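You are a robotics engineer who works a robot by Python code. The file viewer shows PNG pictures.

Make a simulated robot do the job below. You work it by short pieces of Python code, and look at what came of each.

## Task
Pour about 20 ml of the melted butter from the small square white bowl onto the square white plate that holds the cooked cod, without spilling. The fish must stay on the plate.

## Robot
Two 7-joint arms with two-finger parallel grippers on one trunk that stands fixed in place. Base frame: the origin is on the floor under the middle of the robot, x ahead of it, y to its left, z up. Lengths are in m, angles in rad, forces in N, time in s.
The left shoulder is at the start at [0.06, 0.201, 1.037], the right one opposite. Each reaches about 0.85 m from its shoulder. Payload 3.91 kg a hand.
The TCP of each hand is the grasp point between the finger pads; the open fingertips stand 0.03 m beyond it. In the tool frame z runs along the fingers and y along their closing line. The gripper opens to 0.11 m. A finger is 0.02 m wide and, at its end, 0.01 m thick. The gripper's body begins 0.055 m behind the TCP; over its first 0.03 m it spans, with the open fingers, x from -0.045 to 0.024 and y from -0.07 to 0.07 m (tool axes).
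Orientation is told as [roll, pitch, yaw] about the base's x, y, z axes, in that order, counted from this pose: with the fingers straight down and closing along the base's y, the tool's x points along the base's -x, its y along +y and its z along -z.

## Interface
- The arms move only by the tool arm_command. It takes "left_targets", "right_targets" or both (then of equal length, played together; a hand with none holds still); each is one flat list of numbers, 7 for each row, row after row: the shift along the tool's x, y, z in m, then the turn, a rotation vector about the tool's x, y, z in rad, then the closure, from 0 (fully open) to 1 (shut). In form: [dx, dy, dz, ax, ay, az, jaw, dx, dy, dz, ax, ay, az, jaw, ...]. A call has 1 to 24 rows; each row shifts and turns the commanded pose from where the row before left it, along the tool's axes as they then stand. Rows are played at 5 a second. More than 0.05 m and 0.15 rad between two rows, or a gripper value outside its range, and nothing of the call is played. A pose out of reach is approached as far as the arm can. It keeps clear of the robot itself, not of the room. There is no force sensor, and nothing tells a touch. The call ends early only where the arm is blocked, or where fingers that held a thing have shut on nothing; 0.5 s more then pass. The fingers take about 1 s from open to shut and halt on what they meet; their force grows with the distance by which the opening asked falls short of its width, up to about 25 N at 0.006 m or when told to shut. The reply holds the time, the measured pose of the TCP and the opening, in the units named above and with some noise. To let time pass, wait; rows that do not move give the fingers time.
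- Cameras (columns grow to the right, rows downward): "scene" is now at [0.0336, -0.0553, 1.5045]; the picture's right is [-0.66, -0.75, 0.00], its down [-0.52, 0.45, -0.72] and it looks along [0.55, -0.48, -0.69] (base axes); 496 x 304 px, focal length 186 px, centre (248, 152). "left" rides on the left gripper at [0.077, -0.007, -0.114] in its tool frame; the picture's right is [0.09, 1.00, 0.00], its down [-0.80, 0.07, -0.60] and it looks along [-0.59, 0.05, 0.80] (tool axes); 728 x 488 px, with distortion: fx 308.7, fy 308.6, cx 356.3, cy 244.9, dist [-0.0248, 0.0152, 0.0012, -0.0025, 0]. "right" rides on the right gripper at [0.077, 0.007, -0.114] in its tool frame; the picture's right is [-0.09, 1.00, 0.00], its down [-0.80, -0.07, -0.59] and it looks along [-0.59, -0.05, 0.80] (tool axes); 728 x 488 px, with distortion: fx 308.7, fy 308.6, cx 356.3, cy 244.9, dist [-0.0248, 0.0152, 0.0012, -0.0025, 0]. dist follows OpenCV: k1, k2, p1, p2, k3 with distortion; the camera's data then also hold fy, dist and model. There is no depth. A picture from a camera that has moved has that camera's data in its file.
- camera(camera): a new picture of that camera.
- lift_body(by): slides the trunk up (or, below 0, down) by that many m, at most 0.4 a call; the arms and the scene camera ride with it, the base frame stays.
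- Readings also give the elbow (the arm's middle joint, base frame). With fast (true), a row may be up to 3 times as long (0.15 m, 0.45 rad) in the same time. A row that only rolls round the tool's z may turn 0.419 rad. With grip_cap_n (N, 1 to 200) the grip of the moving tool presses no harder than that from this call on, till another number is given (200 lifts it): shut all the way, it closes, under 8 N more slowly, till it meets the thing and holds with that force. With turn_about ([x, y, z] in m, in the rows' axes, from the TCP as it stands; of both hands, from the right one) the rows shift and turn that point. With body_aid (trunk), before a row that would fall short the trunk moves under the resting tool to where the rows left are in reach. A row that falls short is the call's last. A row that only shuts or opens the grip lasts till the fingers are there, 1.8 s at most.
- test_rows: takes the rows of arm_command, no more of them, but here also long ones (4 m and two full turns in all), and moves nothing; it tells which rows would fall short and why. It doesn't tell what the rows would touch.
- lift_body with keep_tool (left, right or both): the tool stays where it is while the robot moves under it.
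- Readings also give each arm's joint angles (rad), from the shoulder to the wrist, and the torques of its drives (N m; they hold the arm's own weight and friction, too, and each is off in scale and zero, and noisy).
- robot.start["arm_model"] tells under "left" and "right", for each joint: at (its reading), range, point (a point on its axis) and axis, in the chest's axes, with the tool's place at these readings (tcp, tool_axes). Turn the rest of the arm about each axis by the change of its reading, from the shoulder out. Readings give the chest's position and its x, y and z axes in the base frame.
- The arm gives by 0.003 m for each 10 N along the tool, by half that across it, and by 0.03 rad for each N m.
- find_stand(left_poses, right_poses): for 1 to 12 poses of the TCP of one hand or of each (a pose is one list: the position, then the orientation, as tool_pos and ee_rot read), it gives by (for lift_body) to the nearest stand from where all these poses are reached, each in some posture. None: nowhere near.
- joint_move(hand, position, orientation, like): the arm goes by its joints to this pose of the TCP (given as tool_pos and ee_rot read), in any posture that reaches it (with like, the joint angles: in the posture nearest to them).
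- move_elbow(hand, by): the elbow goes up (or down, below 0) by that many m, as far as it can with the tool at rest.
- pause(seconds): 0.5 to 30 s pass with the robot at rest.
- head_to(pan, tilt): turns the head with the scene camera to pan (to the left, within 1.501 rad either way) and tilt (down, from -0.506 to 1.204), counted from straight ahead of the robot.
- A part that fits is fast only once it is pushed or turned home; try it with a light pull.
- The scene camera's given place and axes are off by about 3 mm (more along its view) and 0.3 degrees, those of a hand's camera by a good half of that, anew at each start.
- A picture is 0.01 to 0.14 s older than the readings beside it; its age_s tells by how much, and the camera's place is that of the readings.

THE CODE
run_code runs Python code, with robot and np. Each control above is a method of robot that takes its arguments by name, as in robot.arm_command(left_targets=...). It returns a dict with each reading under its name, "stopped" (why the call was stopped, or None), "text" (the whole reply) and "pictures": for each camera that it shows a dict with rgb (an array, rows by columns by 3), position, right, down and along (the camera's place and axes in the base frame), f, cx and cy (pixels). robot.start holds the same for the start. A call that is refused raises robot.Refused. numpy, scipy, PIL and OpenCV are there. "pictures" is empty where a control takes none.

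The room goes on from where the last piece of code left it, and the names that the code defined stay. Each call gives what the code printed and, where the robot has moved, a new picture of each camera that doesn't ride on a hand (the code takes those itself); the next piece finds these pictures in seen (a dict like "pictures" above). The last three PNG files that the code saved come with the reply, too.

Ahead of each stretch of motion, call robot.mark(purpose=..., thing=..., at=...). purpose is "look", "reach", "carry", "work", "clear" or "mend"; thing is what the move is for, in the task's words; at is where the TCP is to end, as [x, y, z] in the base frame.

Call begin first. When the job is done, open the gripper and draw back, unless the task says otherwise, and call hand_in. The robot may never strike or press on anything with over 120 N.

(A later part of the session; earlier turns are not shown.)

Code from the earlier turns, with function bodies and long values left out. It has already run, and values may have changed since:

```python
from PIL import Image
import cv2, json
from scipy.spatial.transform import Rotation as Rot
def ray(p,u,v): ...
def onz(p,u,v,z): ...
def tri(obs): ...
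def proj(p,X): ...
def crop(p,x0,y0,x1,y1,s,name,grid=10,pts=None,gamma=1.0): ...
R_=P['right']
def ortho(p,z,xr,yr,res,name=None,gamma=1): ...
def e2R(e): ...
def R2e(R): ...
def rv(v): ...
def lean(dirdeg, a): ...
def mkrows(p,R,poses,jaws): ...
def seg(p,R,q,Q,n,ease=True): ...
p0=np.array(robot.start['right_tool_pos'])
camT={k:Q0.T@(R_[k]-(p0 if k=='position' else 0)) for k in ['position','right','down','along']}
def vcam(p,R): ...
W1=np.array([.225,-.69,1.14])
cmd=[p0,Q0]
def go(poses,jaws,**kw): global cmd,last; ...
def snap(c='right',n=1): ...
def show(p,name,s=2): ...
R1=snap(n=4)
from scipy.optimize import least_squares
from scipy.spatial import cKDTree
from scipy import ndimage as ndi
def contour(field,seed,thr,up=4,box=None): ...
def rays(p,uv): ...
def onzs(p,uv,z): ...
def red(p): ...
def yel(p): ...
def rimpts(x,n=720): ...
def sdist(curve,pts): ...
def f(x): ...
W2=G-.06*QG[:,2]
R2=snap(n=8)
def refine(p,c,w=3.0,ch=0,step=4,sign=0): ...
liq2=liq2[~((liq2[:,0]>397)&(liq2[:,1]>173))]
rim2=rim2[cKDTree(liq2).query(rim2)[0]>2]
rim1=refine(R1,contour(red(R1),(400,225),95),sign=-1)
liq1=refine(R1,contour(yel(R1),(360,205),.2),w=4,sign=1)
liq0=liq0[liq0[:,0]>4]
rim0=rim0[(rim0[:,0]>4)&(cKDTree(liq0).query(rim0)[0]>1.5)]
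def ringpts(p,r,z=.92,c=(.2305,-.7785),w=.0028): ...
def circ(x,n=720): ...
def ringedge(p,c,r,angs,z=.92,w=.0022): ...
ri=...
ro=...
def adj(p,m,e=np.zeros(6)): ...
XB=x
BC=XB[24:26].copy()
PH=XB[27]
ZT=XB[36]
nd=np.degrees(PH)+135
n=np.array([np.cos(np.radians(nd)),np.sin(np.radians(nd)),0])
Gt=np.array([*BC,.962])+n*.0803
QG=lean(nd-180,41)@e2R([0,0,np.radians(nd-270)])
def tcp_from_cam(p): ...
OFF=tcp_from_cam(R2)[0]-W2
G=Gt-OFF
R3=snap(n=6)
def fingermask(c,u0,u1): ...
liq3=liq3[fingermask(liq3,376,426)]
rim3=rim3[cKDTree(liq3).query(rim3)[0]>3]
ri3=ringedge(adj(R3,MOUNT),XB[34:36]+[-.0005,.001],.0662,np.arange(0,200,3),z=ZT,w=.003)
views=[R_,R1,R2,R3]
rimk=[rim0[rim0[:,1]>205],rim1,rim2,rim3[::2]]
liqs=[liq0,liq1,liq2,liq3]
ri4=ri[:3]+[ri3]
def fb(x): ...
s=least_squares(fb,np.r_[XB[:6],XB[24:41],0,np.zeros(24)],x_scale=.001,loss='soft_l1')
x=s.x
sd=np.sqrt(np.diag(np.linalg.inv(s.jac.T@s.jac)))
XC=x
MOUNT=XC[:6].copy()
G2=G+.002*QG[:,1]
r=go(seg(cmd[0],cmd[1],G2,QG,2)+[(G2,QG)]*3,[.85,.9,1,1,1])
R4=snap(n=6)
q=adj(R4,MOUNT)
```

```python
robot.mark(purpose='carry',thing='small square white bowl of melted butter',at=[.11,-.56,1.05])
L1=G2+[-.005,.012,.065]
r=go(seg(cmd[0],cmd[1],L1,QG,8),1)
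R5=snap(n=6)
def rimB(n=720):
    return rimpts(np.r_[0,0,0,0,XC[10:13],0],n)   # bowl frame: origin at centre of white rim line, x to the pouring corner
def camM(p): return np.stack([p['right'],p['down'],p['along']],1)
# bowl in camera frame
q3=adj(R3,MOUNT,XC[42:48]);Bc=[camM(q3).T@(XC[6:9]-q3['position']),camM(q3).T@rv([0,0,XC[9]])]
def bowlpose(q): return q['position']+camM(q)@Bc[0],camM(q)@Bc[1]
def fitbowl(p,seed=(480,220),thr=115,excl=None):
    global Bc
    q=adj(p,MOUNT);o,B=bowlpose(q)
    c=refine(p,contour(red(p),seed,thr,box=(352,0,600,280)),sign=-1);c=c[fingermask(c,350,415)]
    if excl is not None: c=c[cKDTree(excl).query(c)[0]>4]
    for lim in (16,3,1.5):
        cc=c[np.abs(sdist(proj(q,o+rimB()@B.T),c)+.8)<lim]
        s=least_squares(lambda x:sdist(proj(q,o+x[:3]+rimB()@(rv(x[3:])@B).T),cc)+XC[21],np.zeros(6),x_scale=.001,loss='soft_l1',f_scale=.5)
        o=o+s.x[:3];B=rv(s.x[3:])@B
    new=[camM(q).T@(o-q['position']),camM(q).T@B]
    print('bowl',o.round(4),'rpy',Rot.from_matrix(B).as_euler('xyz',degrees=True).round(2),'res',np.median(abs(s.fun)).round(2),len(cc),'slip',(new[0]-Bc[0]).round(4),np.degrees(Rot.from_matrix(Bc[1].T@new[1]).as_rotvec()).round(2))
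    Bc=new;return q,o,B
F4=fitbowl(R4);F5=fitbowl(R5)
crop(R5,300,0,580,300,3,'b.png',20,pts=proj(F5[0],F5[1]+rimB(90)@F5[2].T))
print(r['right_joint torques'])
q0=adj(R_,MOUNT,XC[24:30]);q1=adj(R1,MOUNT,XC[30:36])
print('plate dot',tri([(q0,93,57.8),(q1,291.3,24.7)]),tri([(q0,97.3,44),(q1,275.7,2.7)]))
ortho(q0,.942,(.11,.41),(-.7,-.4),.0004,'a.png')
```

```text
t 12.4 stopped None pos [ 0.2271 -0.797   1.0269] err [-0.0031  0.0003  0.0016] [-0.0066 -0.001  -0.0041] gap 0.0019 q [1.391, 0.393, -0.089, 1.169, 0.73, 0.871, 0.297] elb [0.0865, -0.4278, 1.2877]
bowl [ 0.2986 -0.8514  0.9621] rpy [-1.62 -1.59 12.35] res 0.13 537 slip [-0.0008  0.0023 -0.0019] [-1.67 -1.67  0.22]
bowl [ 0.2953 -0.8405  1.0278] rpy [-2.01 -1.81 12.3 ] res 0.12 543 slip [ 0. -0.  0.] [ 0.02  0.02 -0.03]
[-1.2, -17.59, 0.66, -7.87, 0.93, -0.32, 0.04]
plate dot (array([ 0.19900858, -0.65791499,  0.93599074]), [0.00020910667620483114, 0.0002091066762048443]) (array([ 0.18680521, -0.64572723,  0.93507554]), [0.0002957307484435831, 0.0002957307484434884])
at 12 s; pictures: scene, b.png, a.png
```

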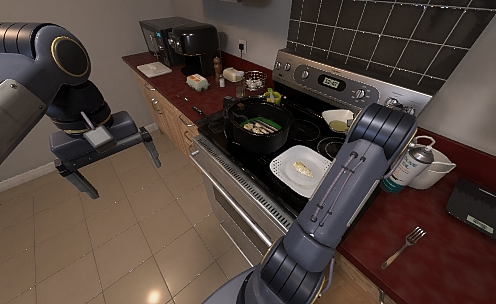

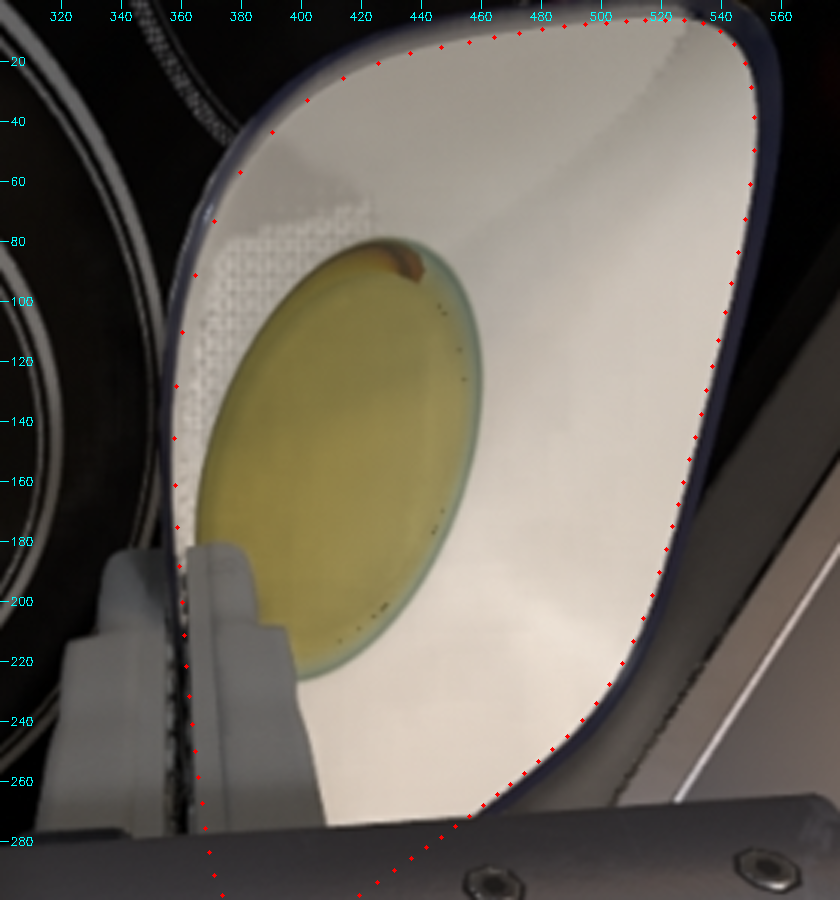

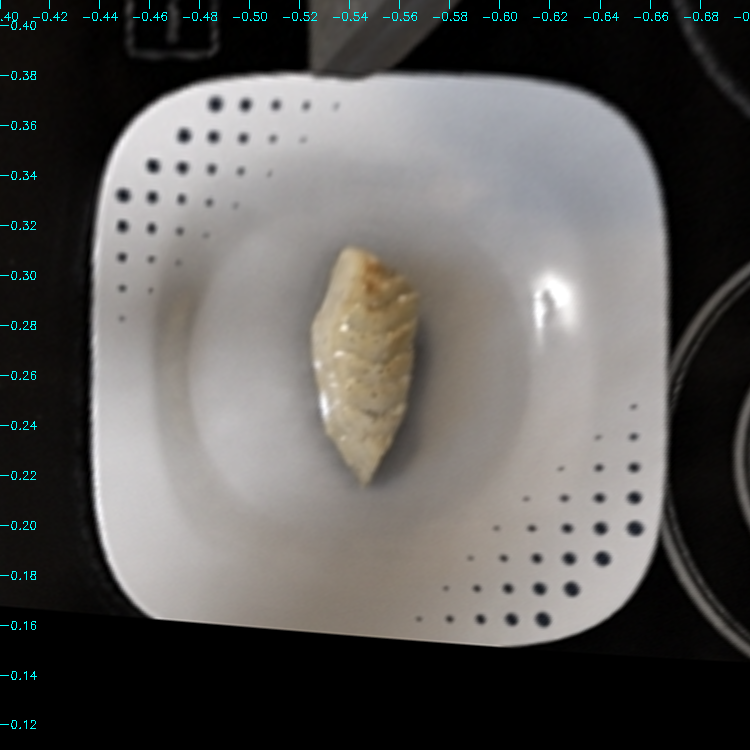

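```python
oT=cmd[1].T@(F5[1]-cmd[0]);BT=cmd[1].T@rv([.003,0,0])@F5[2]
LIP=np.array([.094,0,.003])
def toolfor(lip,tilt,yaw=12.):
    B=Rot.from_euler('xyz',[0,tilt,yaw],degrees=True).as_matrix();o=np.array(lip)-B@LIP
    R=B@BT.T;return o-R@oT,R
PL=np.array([.262,-.597,1.0])
pa,Ra=toolfor(PL,12)
poses=seg(cmd[0],cmd[1],pa,Ra,16)
t=np.arange(1,17)/16;t=t*t*(3-2*t)
poses=[(np.array([cmd[0][0]+(pa[0]-cmd[0][0])*s**1.7,p[1],p[2]]),cmd[1]@rv(Rot.from_matrix(cmd[1].T@Ra).as_rotvec()*s**2)) for (p,R),s in zip(poses,t)]
print(pa,toolfor([.262,-.597,.975],38))
print(robot.test_rows(right_targets=mkrows(cmd[0],cmd[1],poses+[toolfor([.262,-.597,.975],a) for a in (25,35,48)],1))['text'])
robot.mark(purpose='carry',thing='small square white bowl of melted butter',at=[float(v) for v in pa])
r=go(poses,1)
OBS=[]
def look(tag=''):
    p=snap(n=5);s=snap('scene',3)
    m=(yel(p)>.17)&(red(p)>60);m[:, :355]=0;m[280:]=0;m[:,565:]=0
    d=ndi.distance_transform_edt(m);v,u=np.unravel_index(d.argmax(),d.shape)
    c=refine(p,contour(yel(p)*(red(p)>45),(u,v),.12),sign=1)
    try: F=fitbowl(p,seed=(430,255),excl=c)
    except Exception as e:
        print('fit failed',e);q=adj(p,MOUNT);F=(q,*bowlpose(q))
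    OBS.append(dict(p=p,s=s,c=c,F=F))
    crop(p,330,0,590,280,4,'a.png',20);crop(s,250,110,370,210,8,'b.png',pts=proj(s,F[1]+F[2]@LIP));show(p,'c.png',1)
Bc_hold=[Bc[0].copy(),Bc[1].copy()]
look()
```

```text
[ 0.10791433 -0.57236124  1.02899892] (array([ 0.13476199, -0.56665459,  1.06488907]), array([[ 0.39973961,  0.91558211, -0.04302388],
       [ 0.80597658, -0.37344889, -0.45945178],
       [-0.43672191,  0.14903344, -0.88704831]]))
every row is in reach
t 15.8 stopped None pos [ 0.1047 -0.5724  1.0293] err [-0.0032 -0.      0.0003] [-0.0011 -0.0002 -0.0045] gap 0.0019 q [1.529, -0.26, -0.134, 2.047, 0.618, 0.724, 0.023] elb [0.0561, -0.2302, 1.3727]
bowl [ 0.17   -0.6161  1.0177] rpy [ 0.14 12.   12.2 ] res 0.15 545 slip [-0.      0.0001 -0.0002] [0.09 0.03 0.14]
at 16 s; pictures: scene, a.png, b.png, c.png
```

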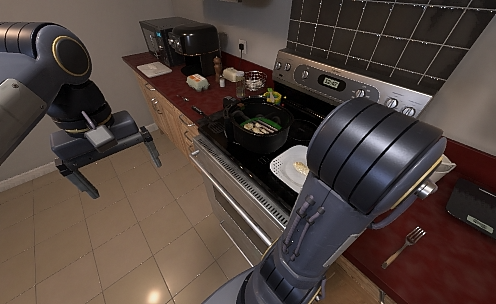

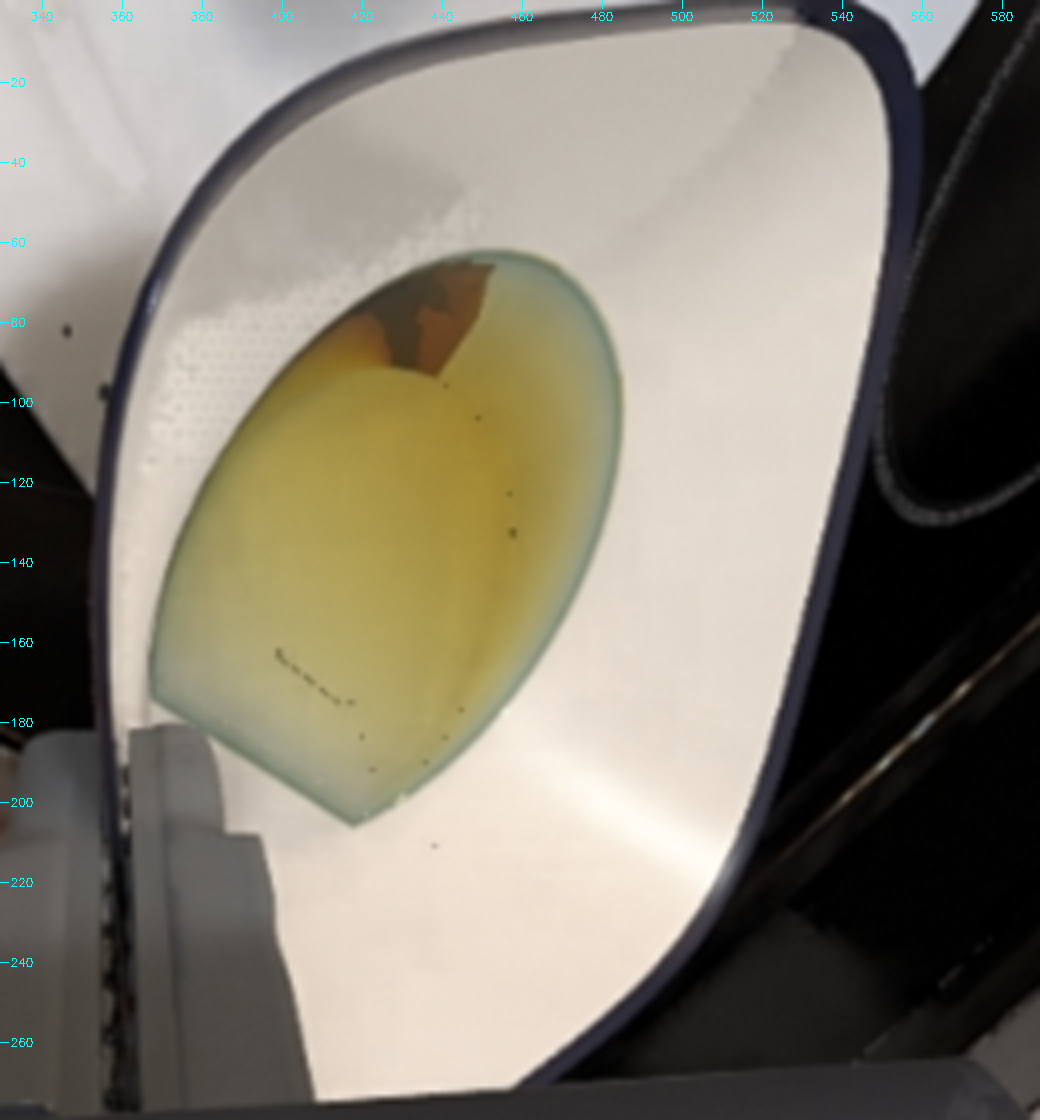

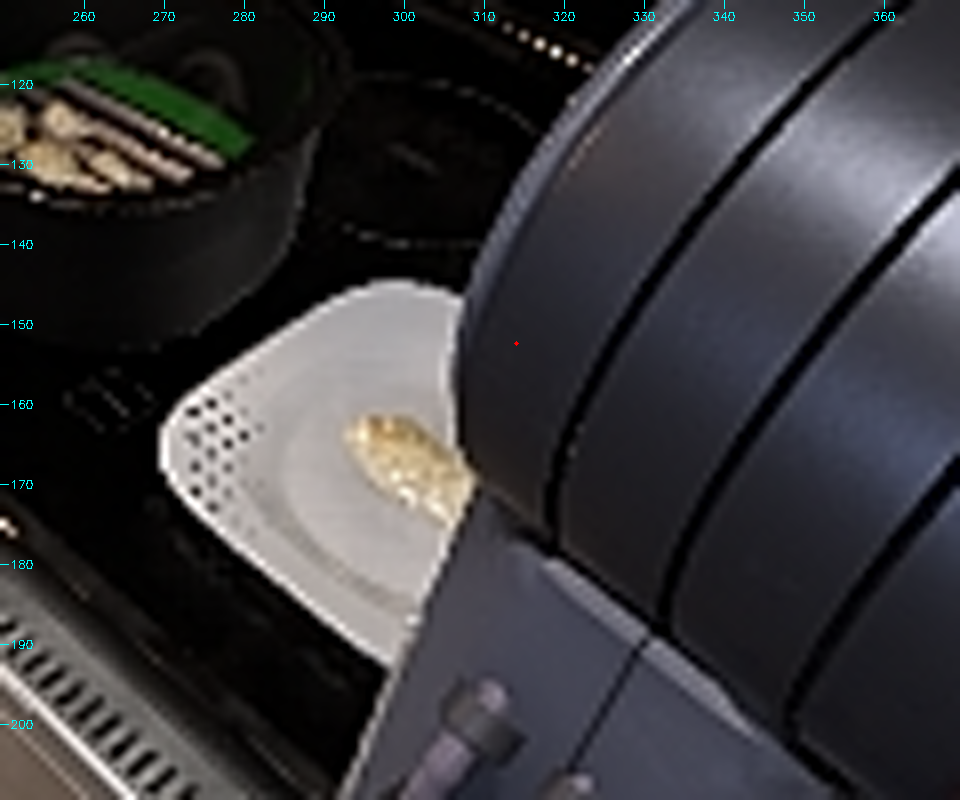

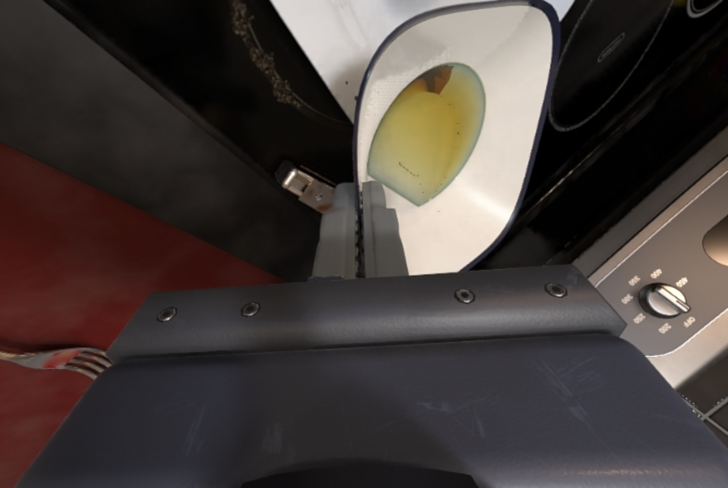

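```python
def liqcontour(p,seed=None):
    a=p['rgb'].astype(float)
    bg=cv2.morphologyEx(a[...,2].astype('f4'),cv2.MORPH_CLOSE,cv2.getStructuringElement(cv2.MORPH_ELLIPSE,(7,7)))
    fld=np.maximum((yel(p)-.12)*5,(bg-a[...,2]-9)/30)
    fld=np.maximum(fld,(a[...,1]-a[...,0]-1)/10);fld[red(p)<45]=np.minimum(fld[red(p)<45],.01)
    m=(yel(p)>.2)&(red(p)>60);m[:, :360]=0;m[275:]=0;m[:,555:]=0
    d=ndi.distance_transform_edt(m);v,u=np.unravel_index(d.argmax(),d.shape)
    return refine(p,contour(fld,seed or (u,v),0),sign=1)
OBS[0]['c']=liqcontour(OBS[0]['p'])
liq5=refine(R5,contour(yel(R5),(420,130),.12),sign=1);liq5=liq5[fingermask(liq5,350,404)]
Bup=rv([0,0,XC[9]])
DATA=[(adj(R2,MOUNT,XC[36:42]),XC[6:9],Bup,liq2),(q3,XC[6:9],Bup,liq3),(*F5,liq5),(*OBS[0]['F'],OBS[0]['c'])]
def wallr(g,z,ph): 
    h=z-g[0];return g[1]+g[2]*h+g[3]*h*h+g[4]*h*np.cos(4*ph)
def liqcurve(g,o,B,lev,n=360):
    # outline at height lev (relative to bowl origin, along world up), world coords
    up=B[2];ph=np.linspace(0,2*np.pi,n,endpoint=False);e=np.cos(ph)*up[0]+np.sin(ph)*up[1]
    zs=np.linspace(g[0],.006,200);H=wallr(g,zs[None],ph[:,None])*e[:,None]+zs[None]*up[2]-lev
    pts=[]
    for i in range(n):
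        if H[i,0]>=0:
            P=np.array([g[1]*np.cos(ph[i]),g[1]*np.sin(ph[i]),g[0]]);P[:2]-=up[:2]*H[i,0]/(up[:2]@up[:2])
            uu=up[:2]/np.linalg.norm(up[:2]);a=P[:2]@uu;w=np.array([-uu[1],uu[0]]);hw=np.sqrt(max(g[1]**2-a*a,1e-8))
            a0=np.arctan2(hw,a);da=(ph[i]-np.arctan2(uu[1],uu[0])+np.pi)%(2*np.pi)-np.pi
            P[:2]=uu*a+w*hw*da/a0
        else:
            j=np.argmax(H[i]>=0) if H[i].max()>=0 else 199
            z=zs[j-1]+(zs[j]-zs[j-1])*np.clip(-H[i,j-1]/(H[i,j]-H[i,j-1]),0,1);rr=wallr(g,z,ph[i]);P=np.array([rr*np.cos(ph[i]),rr*np.sin(ph[i]),z])
        pts.append(P)
    return o+np.array(pts)@B.T
def vol(g,B,lev,ztop=.003):
    up=B[2];s=max(np.hypot(up[0],up[1]),2e-3);zs=np.linspace(g[0],ztop,3000);r=wallr(g,zs,np.pi/8)
    d=np.clip((zs*up[2]-lev)/s/r,-1,1);return np.trapezoid(r*r*(np.arccos(d)-d*np.sqrt(1-d*d)),zs)*1e6
from scipy.optimize import brentq
def level(g,B,V): return brentq(lambda l:vol(g,B,l)-V,-.1,.03,xtol=1e-10)
def fg(x,free):
    g=np.array([x[0],x[1],x[2],x[3],x[4]]);res=[[x[3]/free[0],x[4]/free[1]]]
    for q,o,B,c in DATA: res.append(sdist(proj(q,liqcurve(g,o,B,level(g,B,x[5]))),c)+XC[23])
    return np.concatenate(res)
for free in [(1e-3,1e-4),(5,.2)]:
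    s=least_squares(fg,[-.04,.041,.88,0,0,35],x_scale=[.001,.001,.05,1,.05,1],loss='soft_l1',f_scale=.5,args=(free,));print(s.x.round(4),np.median(abs(s.fun)),np.percentile(abs(s.fun),90))
    if free[0]<1: GG=s.x
q,o,B,c=DATA[-1]
crop(OBS[0]['p'],330,0,590,280,4,'a.png',20,pts=proj(q,liqcurve(GG,o,B,level(GG,B,GG[5]),120)))
crop(OBS[0]['p'],330,0,590,280,4,'b.png',20,pts=c[::3])
for a in range(20,50,2):
    B=Rot.from_euler('y',a,degrees=True).as_matrix();print(a,round(vol(GG,B,B[2]@[wallr(GG,.003,0),0,.003]),1),end='; ')
```

```text
[-0.041   0.0395  1.0409 -0.     -0.     37.4856] 0.3317159535111261 1.150570617734274
[-0.041   0.0393  1.071  -1.3695 -0.0052 37.4575] 0.324882678365719 1.1510405836695026
20 126.9; 22 102.0; 24 81.1; 26 63.8; 28 49.4; 30 37.5; 32 27.7; 34 19.7; 36 13.2; 38 8.0; 40 4.0; 42 1.3; 44 0.0; 46 0.0; 48 0.0;
at 16 s; pictures: a.png, b.png
```

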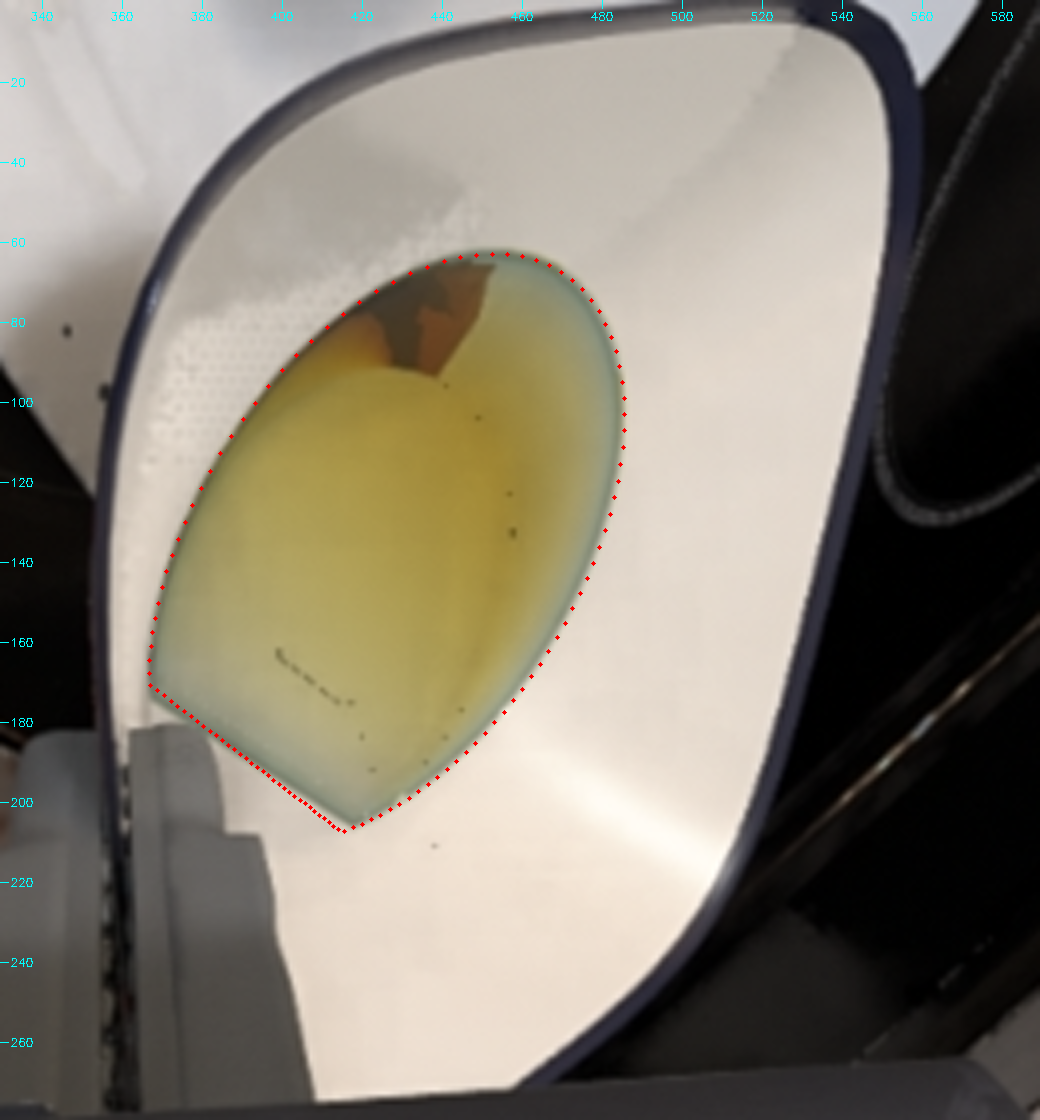

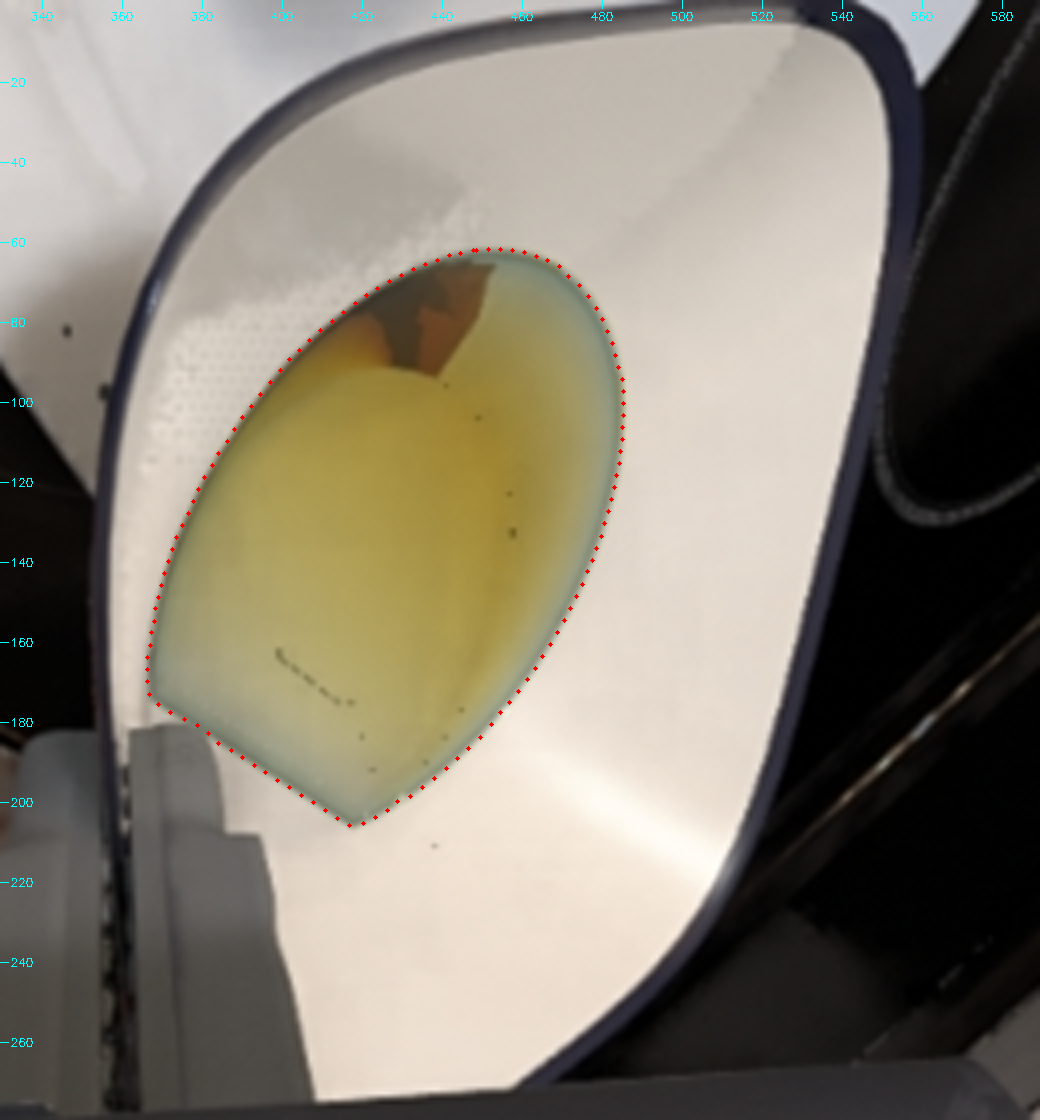

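```python
state=[PL.copy(),12.]
def tiltto(lip,a,n,hold=0):
    global state
    t=np.arange(1,n+1)/n;t=t*t*(3-2*t);lip=np.array(lip)
    poses=[toolfor(state[0]+(lip-state[0])*s,state[1]+(a-state[1])*s) for s in t];poses+=[poses[-1]]*hold
    state=[lip,a];return go(poses,1)
PL2=np.array([.282,-.596,.98])
robot.mark(purpose='work',thing='pour the melted butter onto the square white plate with the cod',at=[float(v) for v in toolfor(PL2,35)[0]])
r=tiltto(PL2,27,10)
def look():
    p=snap(n=3);s=snap('scene',1)
    c=liqcontour(p)
    try: F=fitbowl(p,seed=(430,255),excl=c)
    except Exception as e:
        print('fit failed',e);q=adj(p,MOUNT);F=(q,*bowlpose(q))
    OBS.append(dict(p=p,s=s,c=c,F=F))
    crop(p,330,0,590,280,4,'a.png',20,pts=c[::8])
look()
DATA.append((*OBS[-1]['F'],OBS[-1]['c']))
def fg(x,free,D=None):
    g=np.array([x[0],x[1],x[2],x[3],x[4]]);res=[[x[3]/free[0],x[4]/free[1]],x[6:]/free[2]]
    for i,(q,o,B,c) in enumerate(D or DATA):
        E=rv([x[6+2*i],x[7+2*i],0]);Bg=E@B
        X=o+liqcurve(g,np.zeros(3),Bg,level(g,Bg,x[5]))@E
        res.append(sdist(proj(q,X),c)+XC[23])
    return np.concatenate(res)
for free in [(1e-3,1e-4,1e-5),(1e-3,1e-4,.003),(5,.2,.003)]:
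    s=least_squares(fg,np.r_[GG[:6],np.zeros(2*len(DATA))],x_scale=[.001,.001,.05,1,.05,1]+[.003]*(2*len(DATA)),loss='soft_l1',f_scale=.5,args=(free,),max_nfev=25);print(s.x.round(4),np.median(abs(s.fun)),np.percentile(abs(s.fun),90))
    if free==(1e-3,1e-4,.003): GG2=s.x
```

```text
t 18.1 stopped None pos [ 0.1376 -0.5681  1.0476] err [-0.0025  0.0007  0.0019] [ 0.004  -0.0011 -0.0035] gap 0.0019 q [1.712, -0.34, 0.281, 2.026, 0.169, 0.649, 0.517] elb [0.0755, -0.2057, 1.3743]
bowl [ 0.1976 -0.6142  1.0208] rpy [ 0.48 26.97 12.27] res 0.15 513 slip [-0. -0. -0.] [-0.03 -0.01 -0.  ]
[-0.0399  0.042   0.8261 -0.     -0.     32.5271  0.      0.      0.      0.     -0.      0.     -0.     -0.     -0.     -0.    ] 0.7096930798495187 4.467518948047904
[-0.0383  0.0422  1.0034 -0.     -0.     26.2419 -0.0011 -0.0031 -0.0009 -0.0059 -0.0223  0.0012 -0.0004 -0.0625  0.0098 -0.0637] 0.27078921668901446 3.020120105079272
[ -0.0398   0.0379   1.5914 -24.1874   0.043   32.8933  -0.002   -0.0021  -0.0031  -0.0049  -0.0164   0.0067  -0.0064  -0.0223  -0.0425   0.0029] 0.313773675054276 1.523032276350181
at 19 s; pictures: scene, a.png
```

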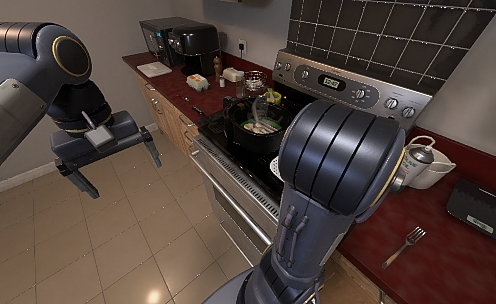

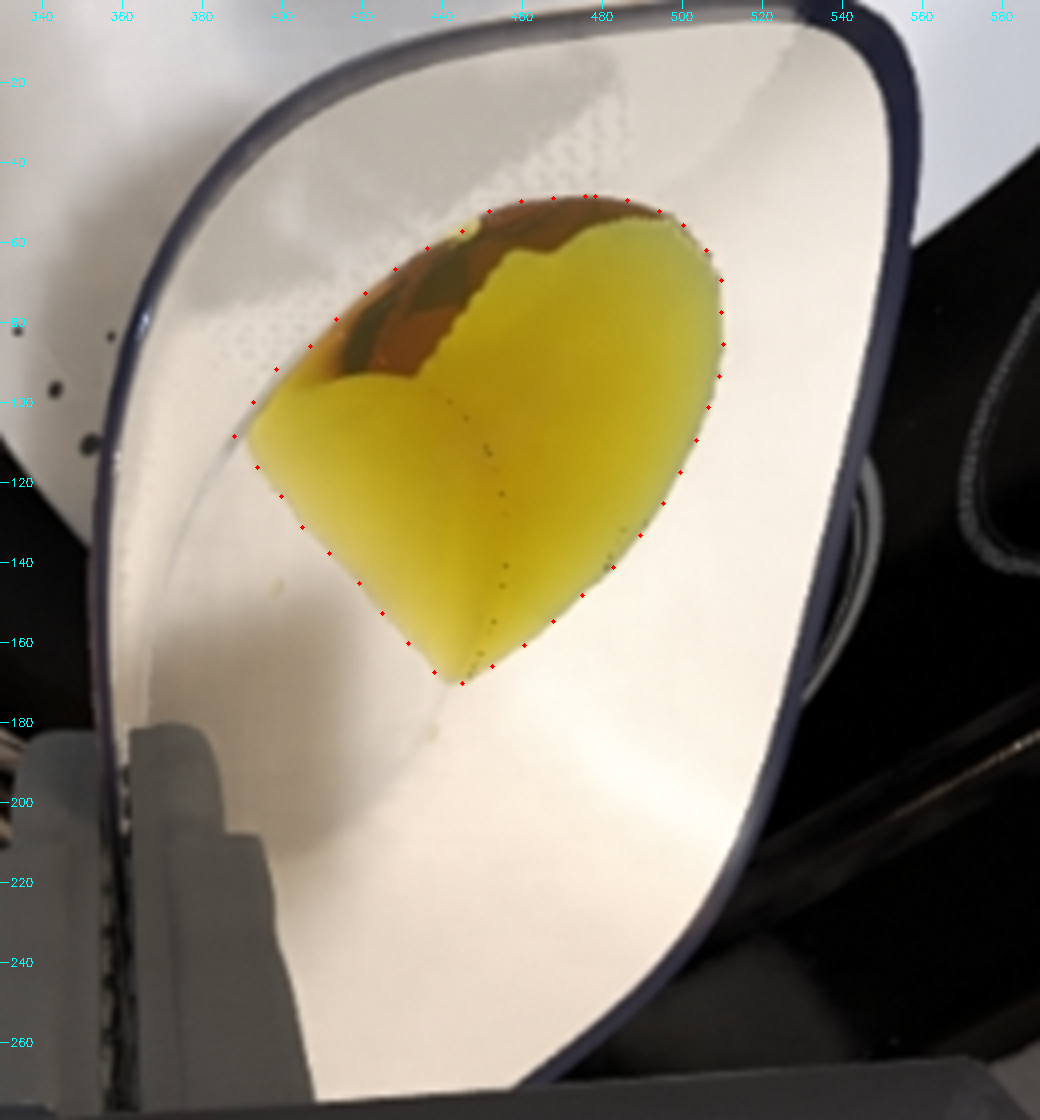

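```python
look()
q,o,B=OBS[-1]['F'];c=OBS[-1]['c']
print('change',np.abs(sdist(OBS[-2]['c'],c)).mean())
crop(OBS[-1]['p'],330,0,590,280,4,'a.png',20,pts=np.r_[proj(q,liqcurve(GG,o,B,level(GG,B,GG[5]),120)),proj(q,o+circ([0,0,GG[0],GG[1]],40)@B.T)])
a=OBS[-1]['p']['rgb'][60:260,350:500].astype(float)
a=np.clip((a-150)*2.4,0,255).astype('u1');Image.fromarray(cv2.resize(a,None,fx=5,fy=5,interpolation=cv2.INTER_CUBIC)).save('b.png')
show(OBS[-1]['p'],'c.png',1)
```

```text
bowl [ 0.1975 -0.6142  1.0207] rpy [ 0.47 26.95 12.26] res 0.14 524 slip [-0.  0.  0.] [-0.01 -0.02 -0.01]
change 0.09440332147281139
at 19 s; pictures: a.png, b.png, c.png
```

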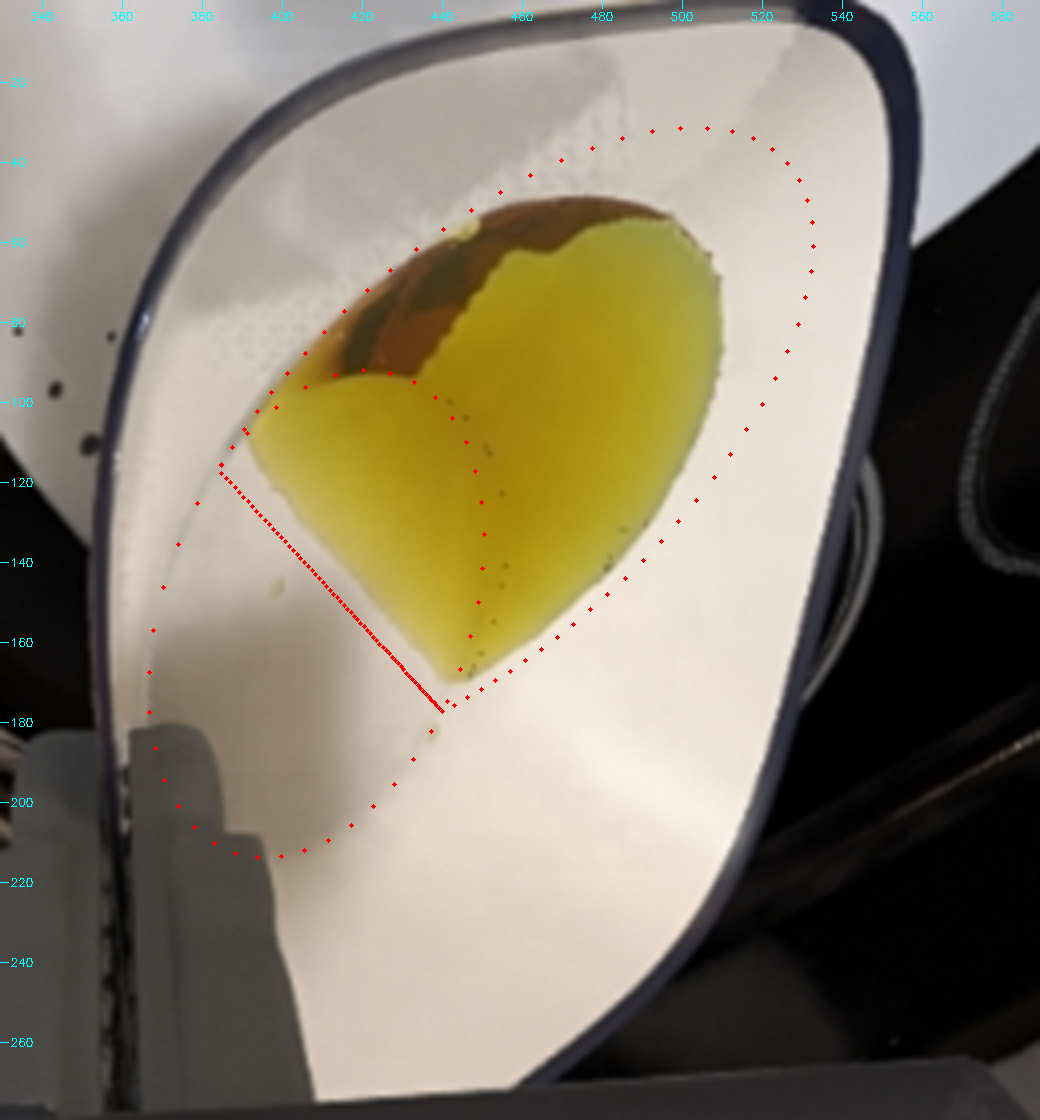

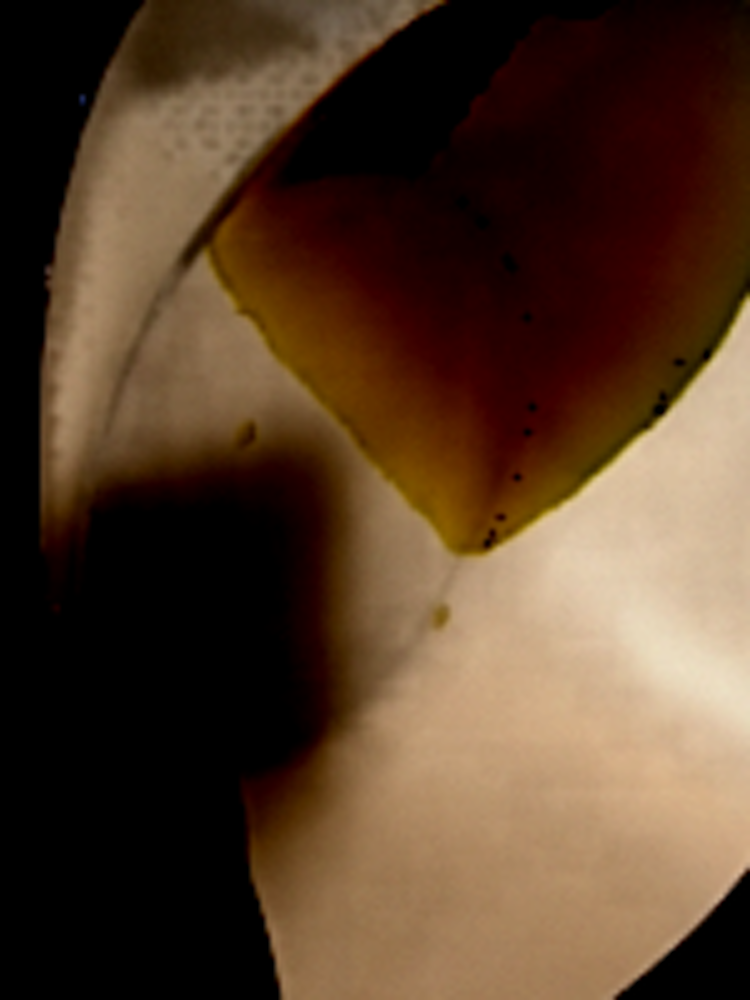

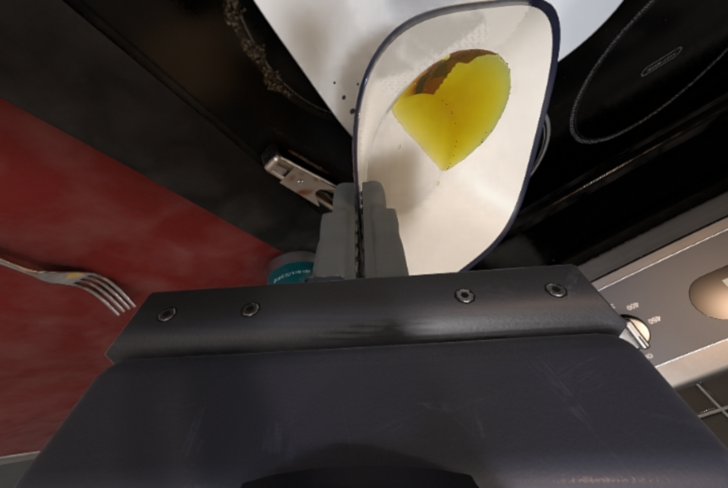

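```python
import matplotlib; matplotlib.use('Agg')
```

```text
Traceback (most recent call last):
  File "code19", line 2, in <module>
    import matplotlib; matplotlib.use('Agg')
    ^^^^^^^^^^^^^^^^^
ModuleNotFoundError: No module named 'matplotlib'
at 19 s; pictures: none, as the robot has not moved
```

```python
def back(ob,lev):
    q,o,B=ob['F'];return (onzs(q,ob['c'],o[2]+lev)-o)@B
def rrim(ph): return XC[10]+XC[11]*np.cos(4*ph)+XC[12]*np.cos(8*ph)
for k,levs in [(0,(-.0365,-.0355,-.0345,-.0335)),(2,(-.042,-.041,-.040,-.039,-.038))]:
  ob=OBS[k];print('obs',k,'model level',level(GG,ob['F'][2],GG[5]))
  for lev in levs:
    X=back(ob,lev);i=X[:,0].argmax();ch=X[(np.abs(X[:,1])<.025)&(X[:,0]<.02)]
    mid=[ (lambda y:((y[y>0].mean()+y[y<0].mean())/2).round(4))(X[np.abs(X[:,0]-xx)<.003,1]) for xx in (.02,.035,.05)]
    print(lev,'tip',X[i].round(4),'chord',ch.mean(0).round(4),'ymid',mid,'vol',round(vol(GG,ob['F'][2],lev),1))
for k,lev in [(0,-.035),(2,-.040)]:
  X=back(OBS[k],lev);ph=np.arctan2(X[:,1],X[:,0]);rr=np.hypot(X[:,0],X[:,1])
  for a in range(-90,91,15):
    i=np.abs(ph-np.radians(a)).argmin();t=(X[i,2]+.041)/.041
    print(k,a,'z %.4f r %.4f  lin %.4f cone %.4f'%(X[i,2],rr[i],.0395+t*(rrim(ph[i])-.0395),wallr(GG,X[i,2],0)))
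```

```text
obs 0 model level -0.03494414294735324
-0.0365 tip [ 0.0589 -0.0015 -0.0248] chord [-0.0248  0.0012 -0.0426] ymid [np.float64(-0.0014), np.float64(-0.0013), np.float64(-0.0009)] vol 28.1
-0.0355 tip [ 0.0581 -0.0004 -0.0239] chord [-0.0249  0.0012 -0.0416] ymid [np.float64(-0.0003), np.float64(-0.0001), np.float64(0.0001)] vol 34.0
-0.0345 tip [ 0.0573  0.0008 -0.0231] chord [-0.025   0.0012 -0.0406] ymid [np.float64(0.0009), np.float64(0.0011), np.float64(0.0013)] vol 40.4
-0.0335 tip [ 0.0566  0.002  -0.0222] chord [-0.0251  0.0011 -0.0396] ymid [np.float64(0.0021), np.float64(0.0021), np.float64(0.0024)] vol 47.4
obs 2 model level -0.03876648602889474
-0.042 tip [ 0.0689 -0.0035 -0.0121] chord [ 0.0094  0.0018 -0.0423] ymid [np.float64(-0.0009), np.float64(-0.0017), np.float64(-0.0015)] vol 20.9
-0.041 tip [ 0.0681 -0.0024 -0.0114] chord [ 0.009   0.0017 -0.0414] ymid [np.float64(0.0001), np.float64(-0.0007), np.float64(-0.0005)] vol 25.4
-0.04 tip [ 0.0673 -0.0013 -0.0106] chord [ 0.0086  0.0015 -0.0405] ymid [np.float64(0.0011), np.float64(0.0004), np.float64(0.0006)] vol 30.5
-0.039 tip [ 0.0666 -0.0002 -0.0099] chord [ 0.0082  0.0014 -0.0396] ymid [np.float64(0.0021), np.float64(0.0014), np.float64(0.0015)] vol 36.1
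-0.038 tip [ 0.0658  0.0009 -0.0092] chord [ 0.0078  0.0013 -0.0387] ymid [np.float64(0.0031), np.float64(0.0025), np.float64(0.0027)] vol 42.3
0 -90 z -0.0357 r 0.0447  lin 0.0462 cone 0.0450
0 -75 z -0.0330 r 0.0474  lin 0.0486 cone 0.0478
0 -60 z -0.0303 r 0.0501  lin 0.0498 cone 0.0506
0 -45 z -0.0278 r 0.0528  lin 0.0515 cone 0.0533
0 -30 z -0.0256 r 0.0551  lin 0.0544 cone 0.0555
0 -15 z -0.0240 r 0.0571  lin 0.0588 cone 0.0572
0 0 z -0.0235 r 0.0577  lin 0.0615 cone 0.0577
0 15 z -0.0240 r 0.0575  lin 0.0588 cone 0.0572
0 30 z -0.0256 r 0.0560  lin 0.0544 cone 0.0556
0 45 z -0.0278 r 0.0535  lin 0.0515 cone 0.0532
0 60 z -0.0304 r 0.0507  lin 0.0497 cone 0.0505
0 75 z -0.0333 r 0.0478  lin 0.0483 cone 0.0475
0 90 z -0.0358 r 0.0453  lin 0.0460 cone 0.0449
2 -90 z -0.0406 r 0.0347  lin 0.0400 cone 0.0399
2 -75 z -0.0406 r 0.0308  lin 0.0400 cone 0.0399
2 -60 z -0.0405 r 0.0166  lin 0.0400 cone 0.0400
2 -45 z -0.0244 r 0.0561  lin 0.0546 cone 0.0568
2 -30 z -0.0173 r 0.0620  lin 0.0624 cone 0.0642
2 -15 z -0.0126 r 0.0655  lin 0.0718 cone 0.0691
2 0 z -0.0107 r 0.0671  lin 0.0775 cone 0.0710
2 15 z -0.0128 r 0.0655  lin 0.0716 cone 0.0688
2 30 z -0.0177 r 0.0623  lin 0.0621 cone 0.0638
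2 45 z -0.0248 r 0.0565  lin 0.0542 cone 0.0563
2 60 z -0.0328 r 0.0488  lin 0.0474 cone 0.0481
2 75 z -0.0397 r 0.0424  lin 0.0410 cone 0.0408
2 90 z -0.0400 r 0.0417  lin 0.0407 cone 0.0406
at 19 s; pictures: none, as the robot has not moved
```

```python
def prof(ob,lev,xs,y=-.005):
    q,o,B=ob['F'];up=B[2]
    X=np.array([[x,y,(lev-up[0]*x-up[1]*y)/up[2]] for x in xs]);uv=proj(q,o+X@B.T)
    a=np.stack([ndi.map_coordinates(ob['p']['rgb'][...,k].astype(float),[uv[:,1],uv[:,0]],order=1) for k in range(3)],1)
    for x,z,c in zip(xs,X[:,2],a): print('x %.3f depth %.4f'%(x,z+.041),c.round(),'%.3f'%np.log(c[0]/c[2]))
prof(OBS[0],-.035,np.r_[-.029:-.015:.001,-.015:.03:.004])
print();prof(dict(F=(q3,XC[6:9],Bup),p=R3),-.0343,[-.01,0,.01,.02])
print();prof(OBS[2],-.0405,np.r_[.004:.02:.001,.02:.06:.004,.06:.072:.001],y=-.002)
```

```text
x -0.029 depth -0.0009 [201. 190. 178.] 0.121
x -0.028 depth -0.0007 [202. 191. 180.] 0.118
x -0.027 depth -0.0005 [203. 192. 180.] 0.120
x -0.026 depth -0.0003 [204. 195. 181.] 0.119
x -0.025 depth -0.0001 [181. 177. 160.] 0.120
x -0.024 depth 0.0001 [131. 135. 116.] 0.118
x -0.023 depth 0.0003 [137. 143. 123.] 0.107
x -0.022 depth 0.0005 [149. 152. 130.] 0.133
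x -0.021 depth 0.0008 [158. 159. 135.] 0.151
x -0.020 depth 0.0010 [163. 162. 138.] 0.168
x -0.019 depth 0.0012 [166. 164. 137.] 0.196
x -0.018 depth 0.0014 [170. 166. 136.] 0.223
x -0.017 depth 0.0016 [173. 168. 135.] 0.246
x -0.016 depth 0.0018 [176. 170. 134.] 0.270
x -0.015 depth 0.0020 [179. 172. 134.] 0.289
x -0.015 depth 0.0020 [179. 172. 134.] 0.289
x -0.011 depth 0.0029 [182. 172. 124.] 0.381
x -0.007 depth 0.0037 [180. 169. 113.] 0.460
x -0.003 depth 0.0046 [179. 166. 106.] 0.523
x 0.001 depth 0.0054 [177. 163.  98.] 0.591
x 0.005 depth 0.0063 [176. 160.  90.] 0.669
x 0.009 depth 0.0071 [173. 157.  83.] 0.734
x 0.013 depth 0.0080 [169. 151.  76.] 0.803
x 0.017 depth 0.0088 [167. 147.  69.] 0.876
x 0.021 depth 0.0097 [168. 146.  65.] 0.942
x 0.025 depth 0.0105 [165. 142.  60.] 1.011
x 0.029 depth 0.0114 [163. 139.  56.] 1.074

x -0.010 depth 0.0067 [144. 129.  73.] 0.676
x 0.000 depth 0.0067 [142. 128.  72.] 0.673
x 0.010 depth 0.0067 [140. 125.  71.] 0.676
x 0.020 depth 0.0067 [144. 129.  73.] 0.676

x 0.004 depth -0.0024 [175. 161. 143.] 0.204
x 0.005 depth -0.0019 [181. 168. 150.] 0.187
x 0.006 depth -0.0014 [187. 173. 157.] 0.175
x 0.007 depth -0.0009 [193. 179. 163.] 0.167
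x 0.008 depth -0.0004 [198. 184. 165.] 0.180
x 0.009 depth 0.0002 [190. 175. 138.] 0.317
x 0.010 depth 0.0007 [188. 170. 106.] 0.575
x 0.011 depth 0.0012 [191. 172.  91.] 0.743
x 0.012 depth 0.0017 [191. 171.  80.] 0.874
x 0.013 depth 0.0022 [190. 170.  71.] 0.983
x 0.014 depth 0.0027 [189. 168.  63.] 1.090
x 0.015 depth 0.0032 [187. 166.  56.] 1.214
x 0.016 depth 0.0037 [186. 164.  49.] 1.327
x 0.017 depth 0.0042 [184. 162.  43.] 1.452
x 0.018 depth 0.0047 [183. 160.  39.] 1.551
x 0.019 depth 0.0052 [180. 156.  34.] 1.673
x 0.020 depth 0.0058 [177. 153.  29.] 1.794
x 0.024 depth 0.0078 [171. 144.  18.] 2.274
x 0.028 depth 0.0098 [167. 135.  13.] 2.575
x 0.032 depth 0.0119 [161. 127.  10.] 2.774
x 0.036 depth 0.0139 [165. 132.  11.] 2.705
x 0.040 depth 0.0159 [167. 136.  14.] 2.508
x 0.044 depth 0.0180 [165. 137.  14.] 2.468
x 0.048 depth 0.0200 [168. 141.  18.] 2.232
x 0.052 depth 0.0220 [170. 147.  22.] 2.034
x 0.056 depth 0.0241 [171. 152.  31.] 1.714
x 0.060 depth 0.0261 [172. 159.  48.] 1.276
x 0.061 depth 0.0266 [170. 158.  53.] 1.167
x 0.062 depth 0.0271 [170. 160.  60.] 1.046
x 0.063 depth 0.0276 [169. 161.  66.] 0.938
x 0.064 depth 0.0281 [167. 160.  72.] 0.840
x 0.065 depth 0.0286 [163. 160.  78.] 0.731
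x 0.066 depth 0.0292 [159. 156.  86.] 0.615
x 0.067 depth 0.0297 [162. 154. 108.] 0.404
x 0.068 depth 0.0302 [211. 201. 184.] 0.139
x 0.069 depth 0.0307 [221. 212. 201.] 0.095
x 0.070 depth 0.0312 [222. 213. 202.] 0.094
x 0.071 depth 0.0317 [223. 214. 203.] 0.092
at 19 s; pictures: none, as the robot has not moved
```

```python
def measure(ob,verbose=True):
    q,o,B=ob['F'];xs=np.arange(-.03,.04,.0002);out=[]
    for y in (-.012,-.008,-.004,0,.004,.008):
        X=np.stack([xs,np.full(len(xs),y),np.full(len(xs),-.041)],1);uv=proj(q,o+X@B.T)
        a=np.stack([ndi.map_coordinates(ob['p']['rgb'][...,k].astype(float),[uv[:,1],uv[:,0]],order=1) for k in (0,2)],1)
        l=np.log((a[:,0]+1)/(a[:,1]+1));i=np.where(l<.4)[0]
        out.append(xs[i.max()] if len(i) else np.nan)
    xc=np.nanmedian(out);lev=B[2]@[xc,0,-.041]
    Vs=[vol(GG,B,lev+d) for d in (0,.001,.0016)]
    if verbose: print('tilt %.2f chord %.4f'%(np.degrees(np.arccos(B[2,2])),xc),np.round(out,4),'V',np.round(Vs,1))
    return Vs
measure(OBS[2])
r=tiltto([.282,-.596,.976],31,6,2)
look();measure(OBS[-1]);show(OBS[-1]['p'],'c.png',1)
```

```text
tilt 26.97 chord 0.0093 [0.0092 0.0092 0.0092 0.0096 0.0096 0.0094] V [26.6 31.8 35.2]
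t 20.3 stopped None pos [ 0.1423 -0.5672  1.0523] err [-0.0026  0.0005  0.0015] [ 0.0001 -0.002  -0.0018] gap 0.0019 q [1.773, -0.363, 0.382, 2.019, 0.07, 0.656, 0.618] elb [0.0865, -0.1994, 1.3756]
bowl [ 0.2008 -0.6123  1.0224] rpy [ 0.26 30.84 12.14] res 0.14 519 slip [ 0.     -0.      0.0001] [-0.02 -0.01 -0.03]
tilt 30.85 chord 0.0138 [0.0138 0.0136 0.014  0.014  0.0138 0.0138] V [26.9 32.5 36.1]
at 21 s; pictures: scene, a.png, c.png
```

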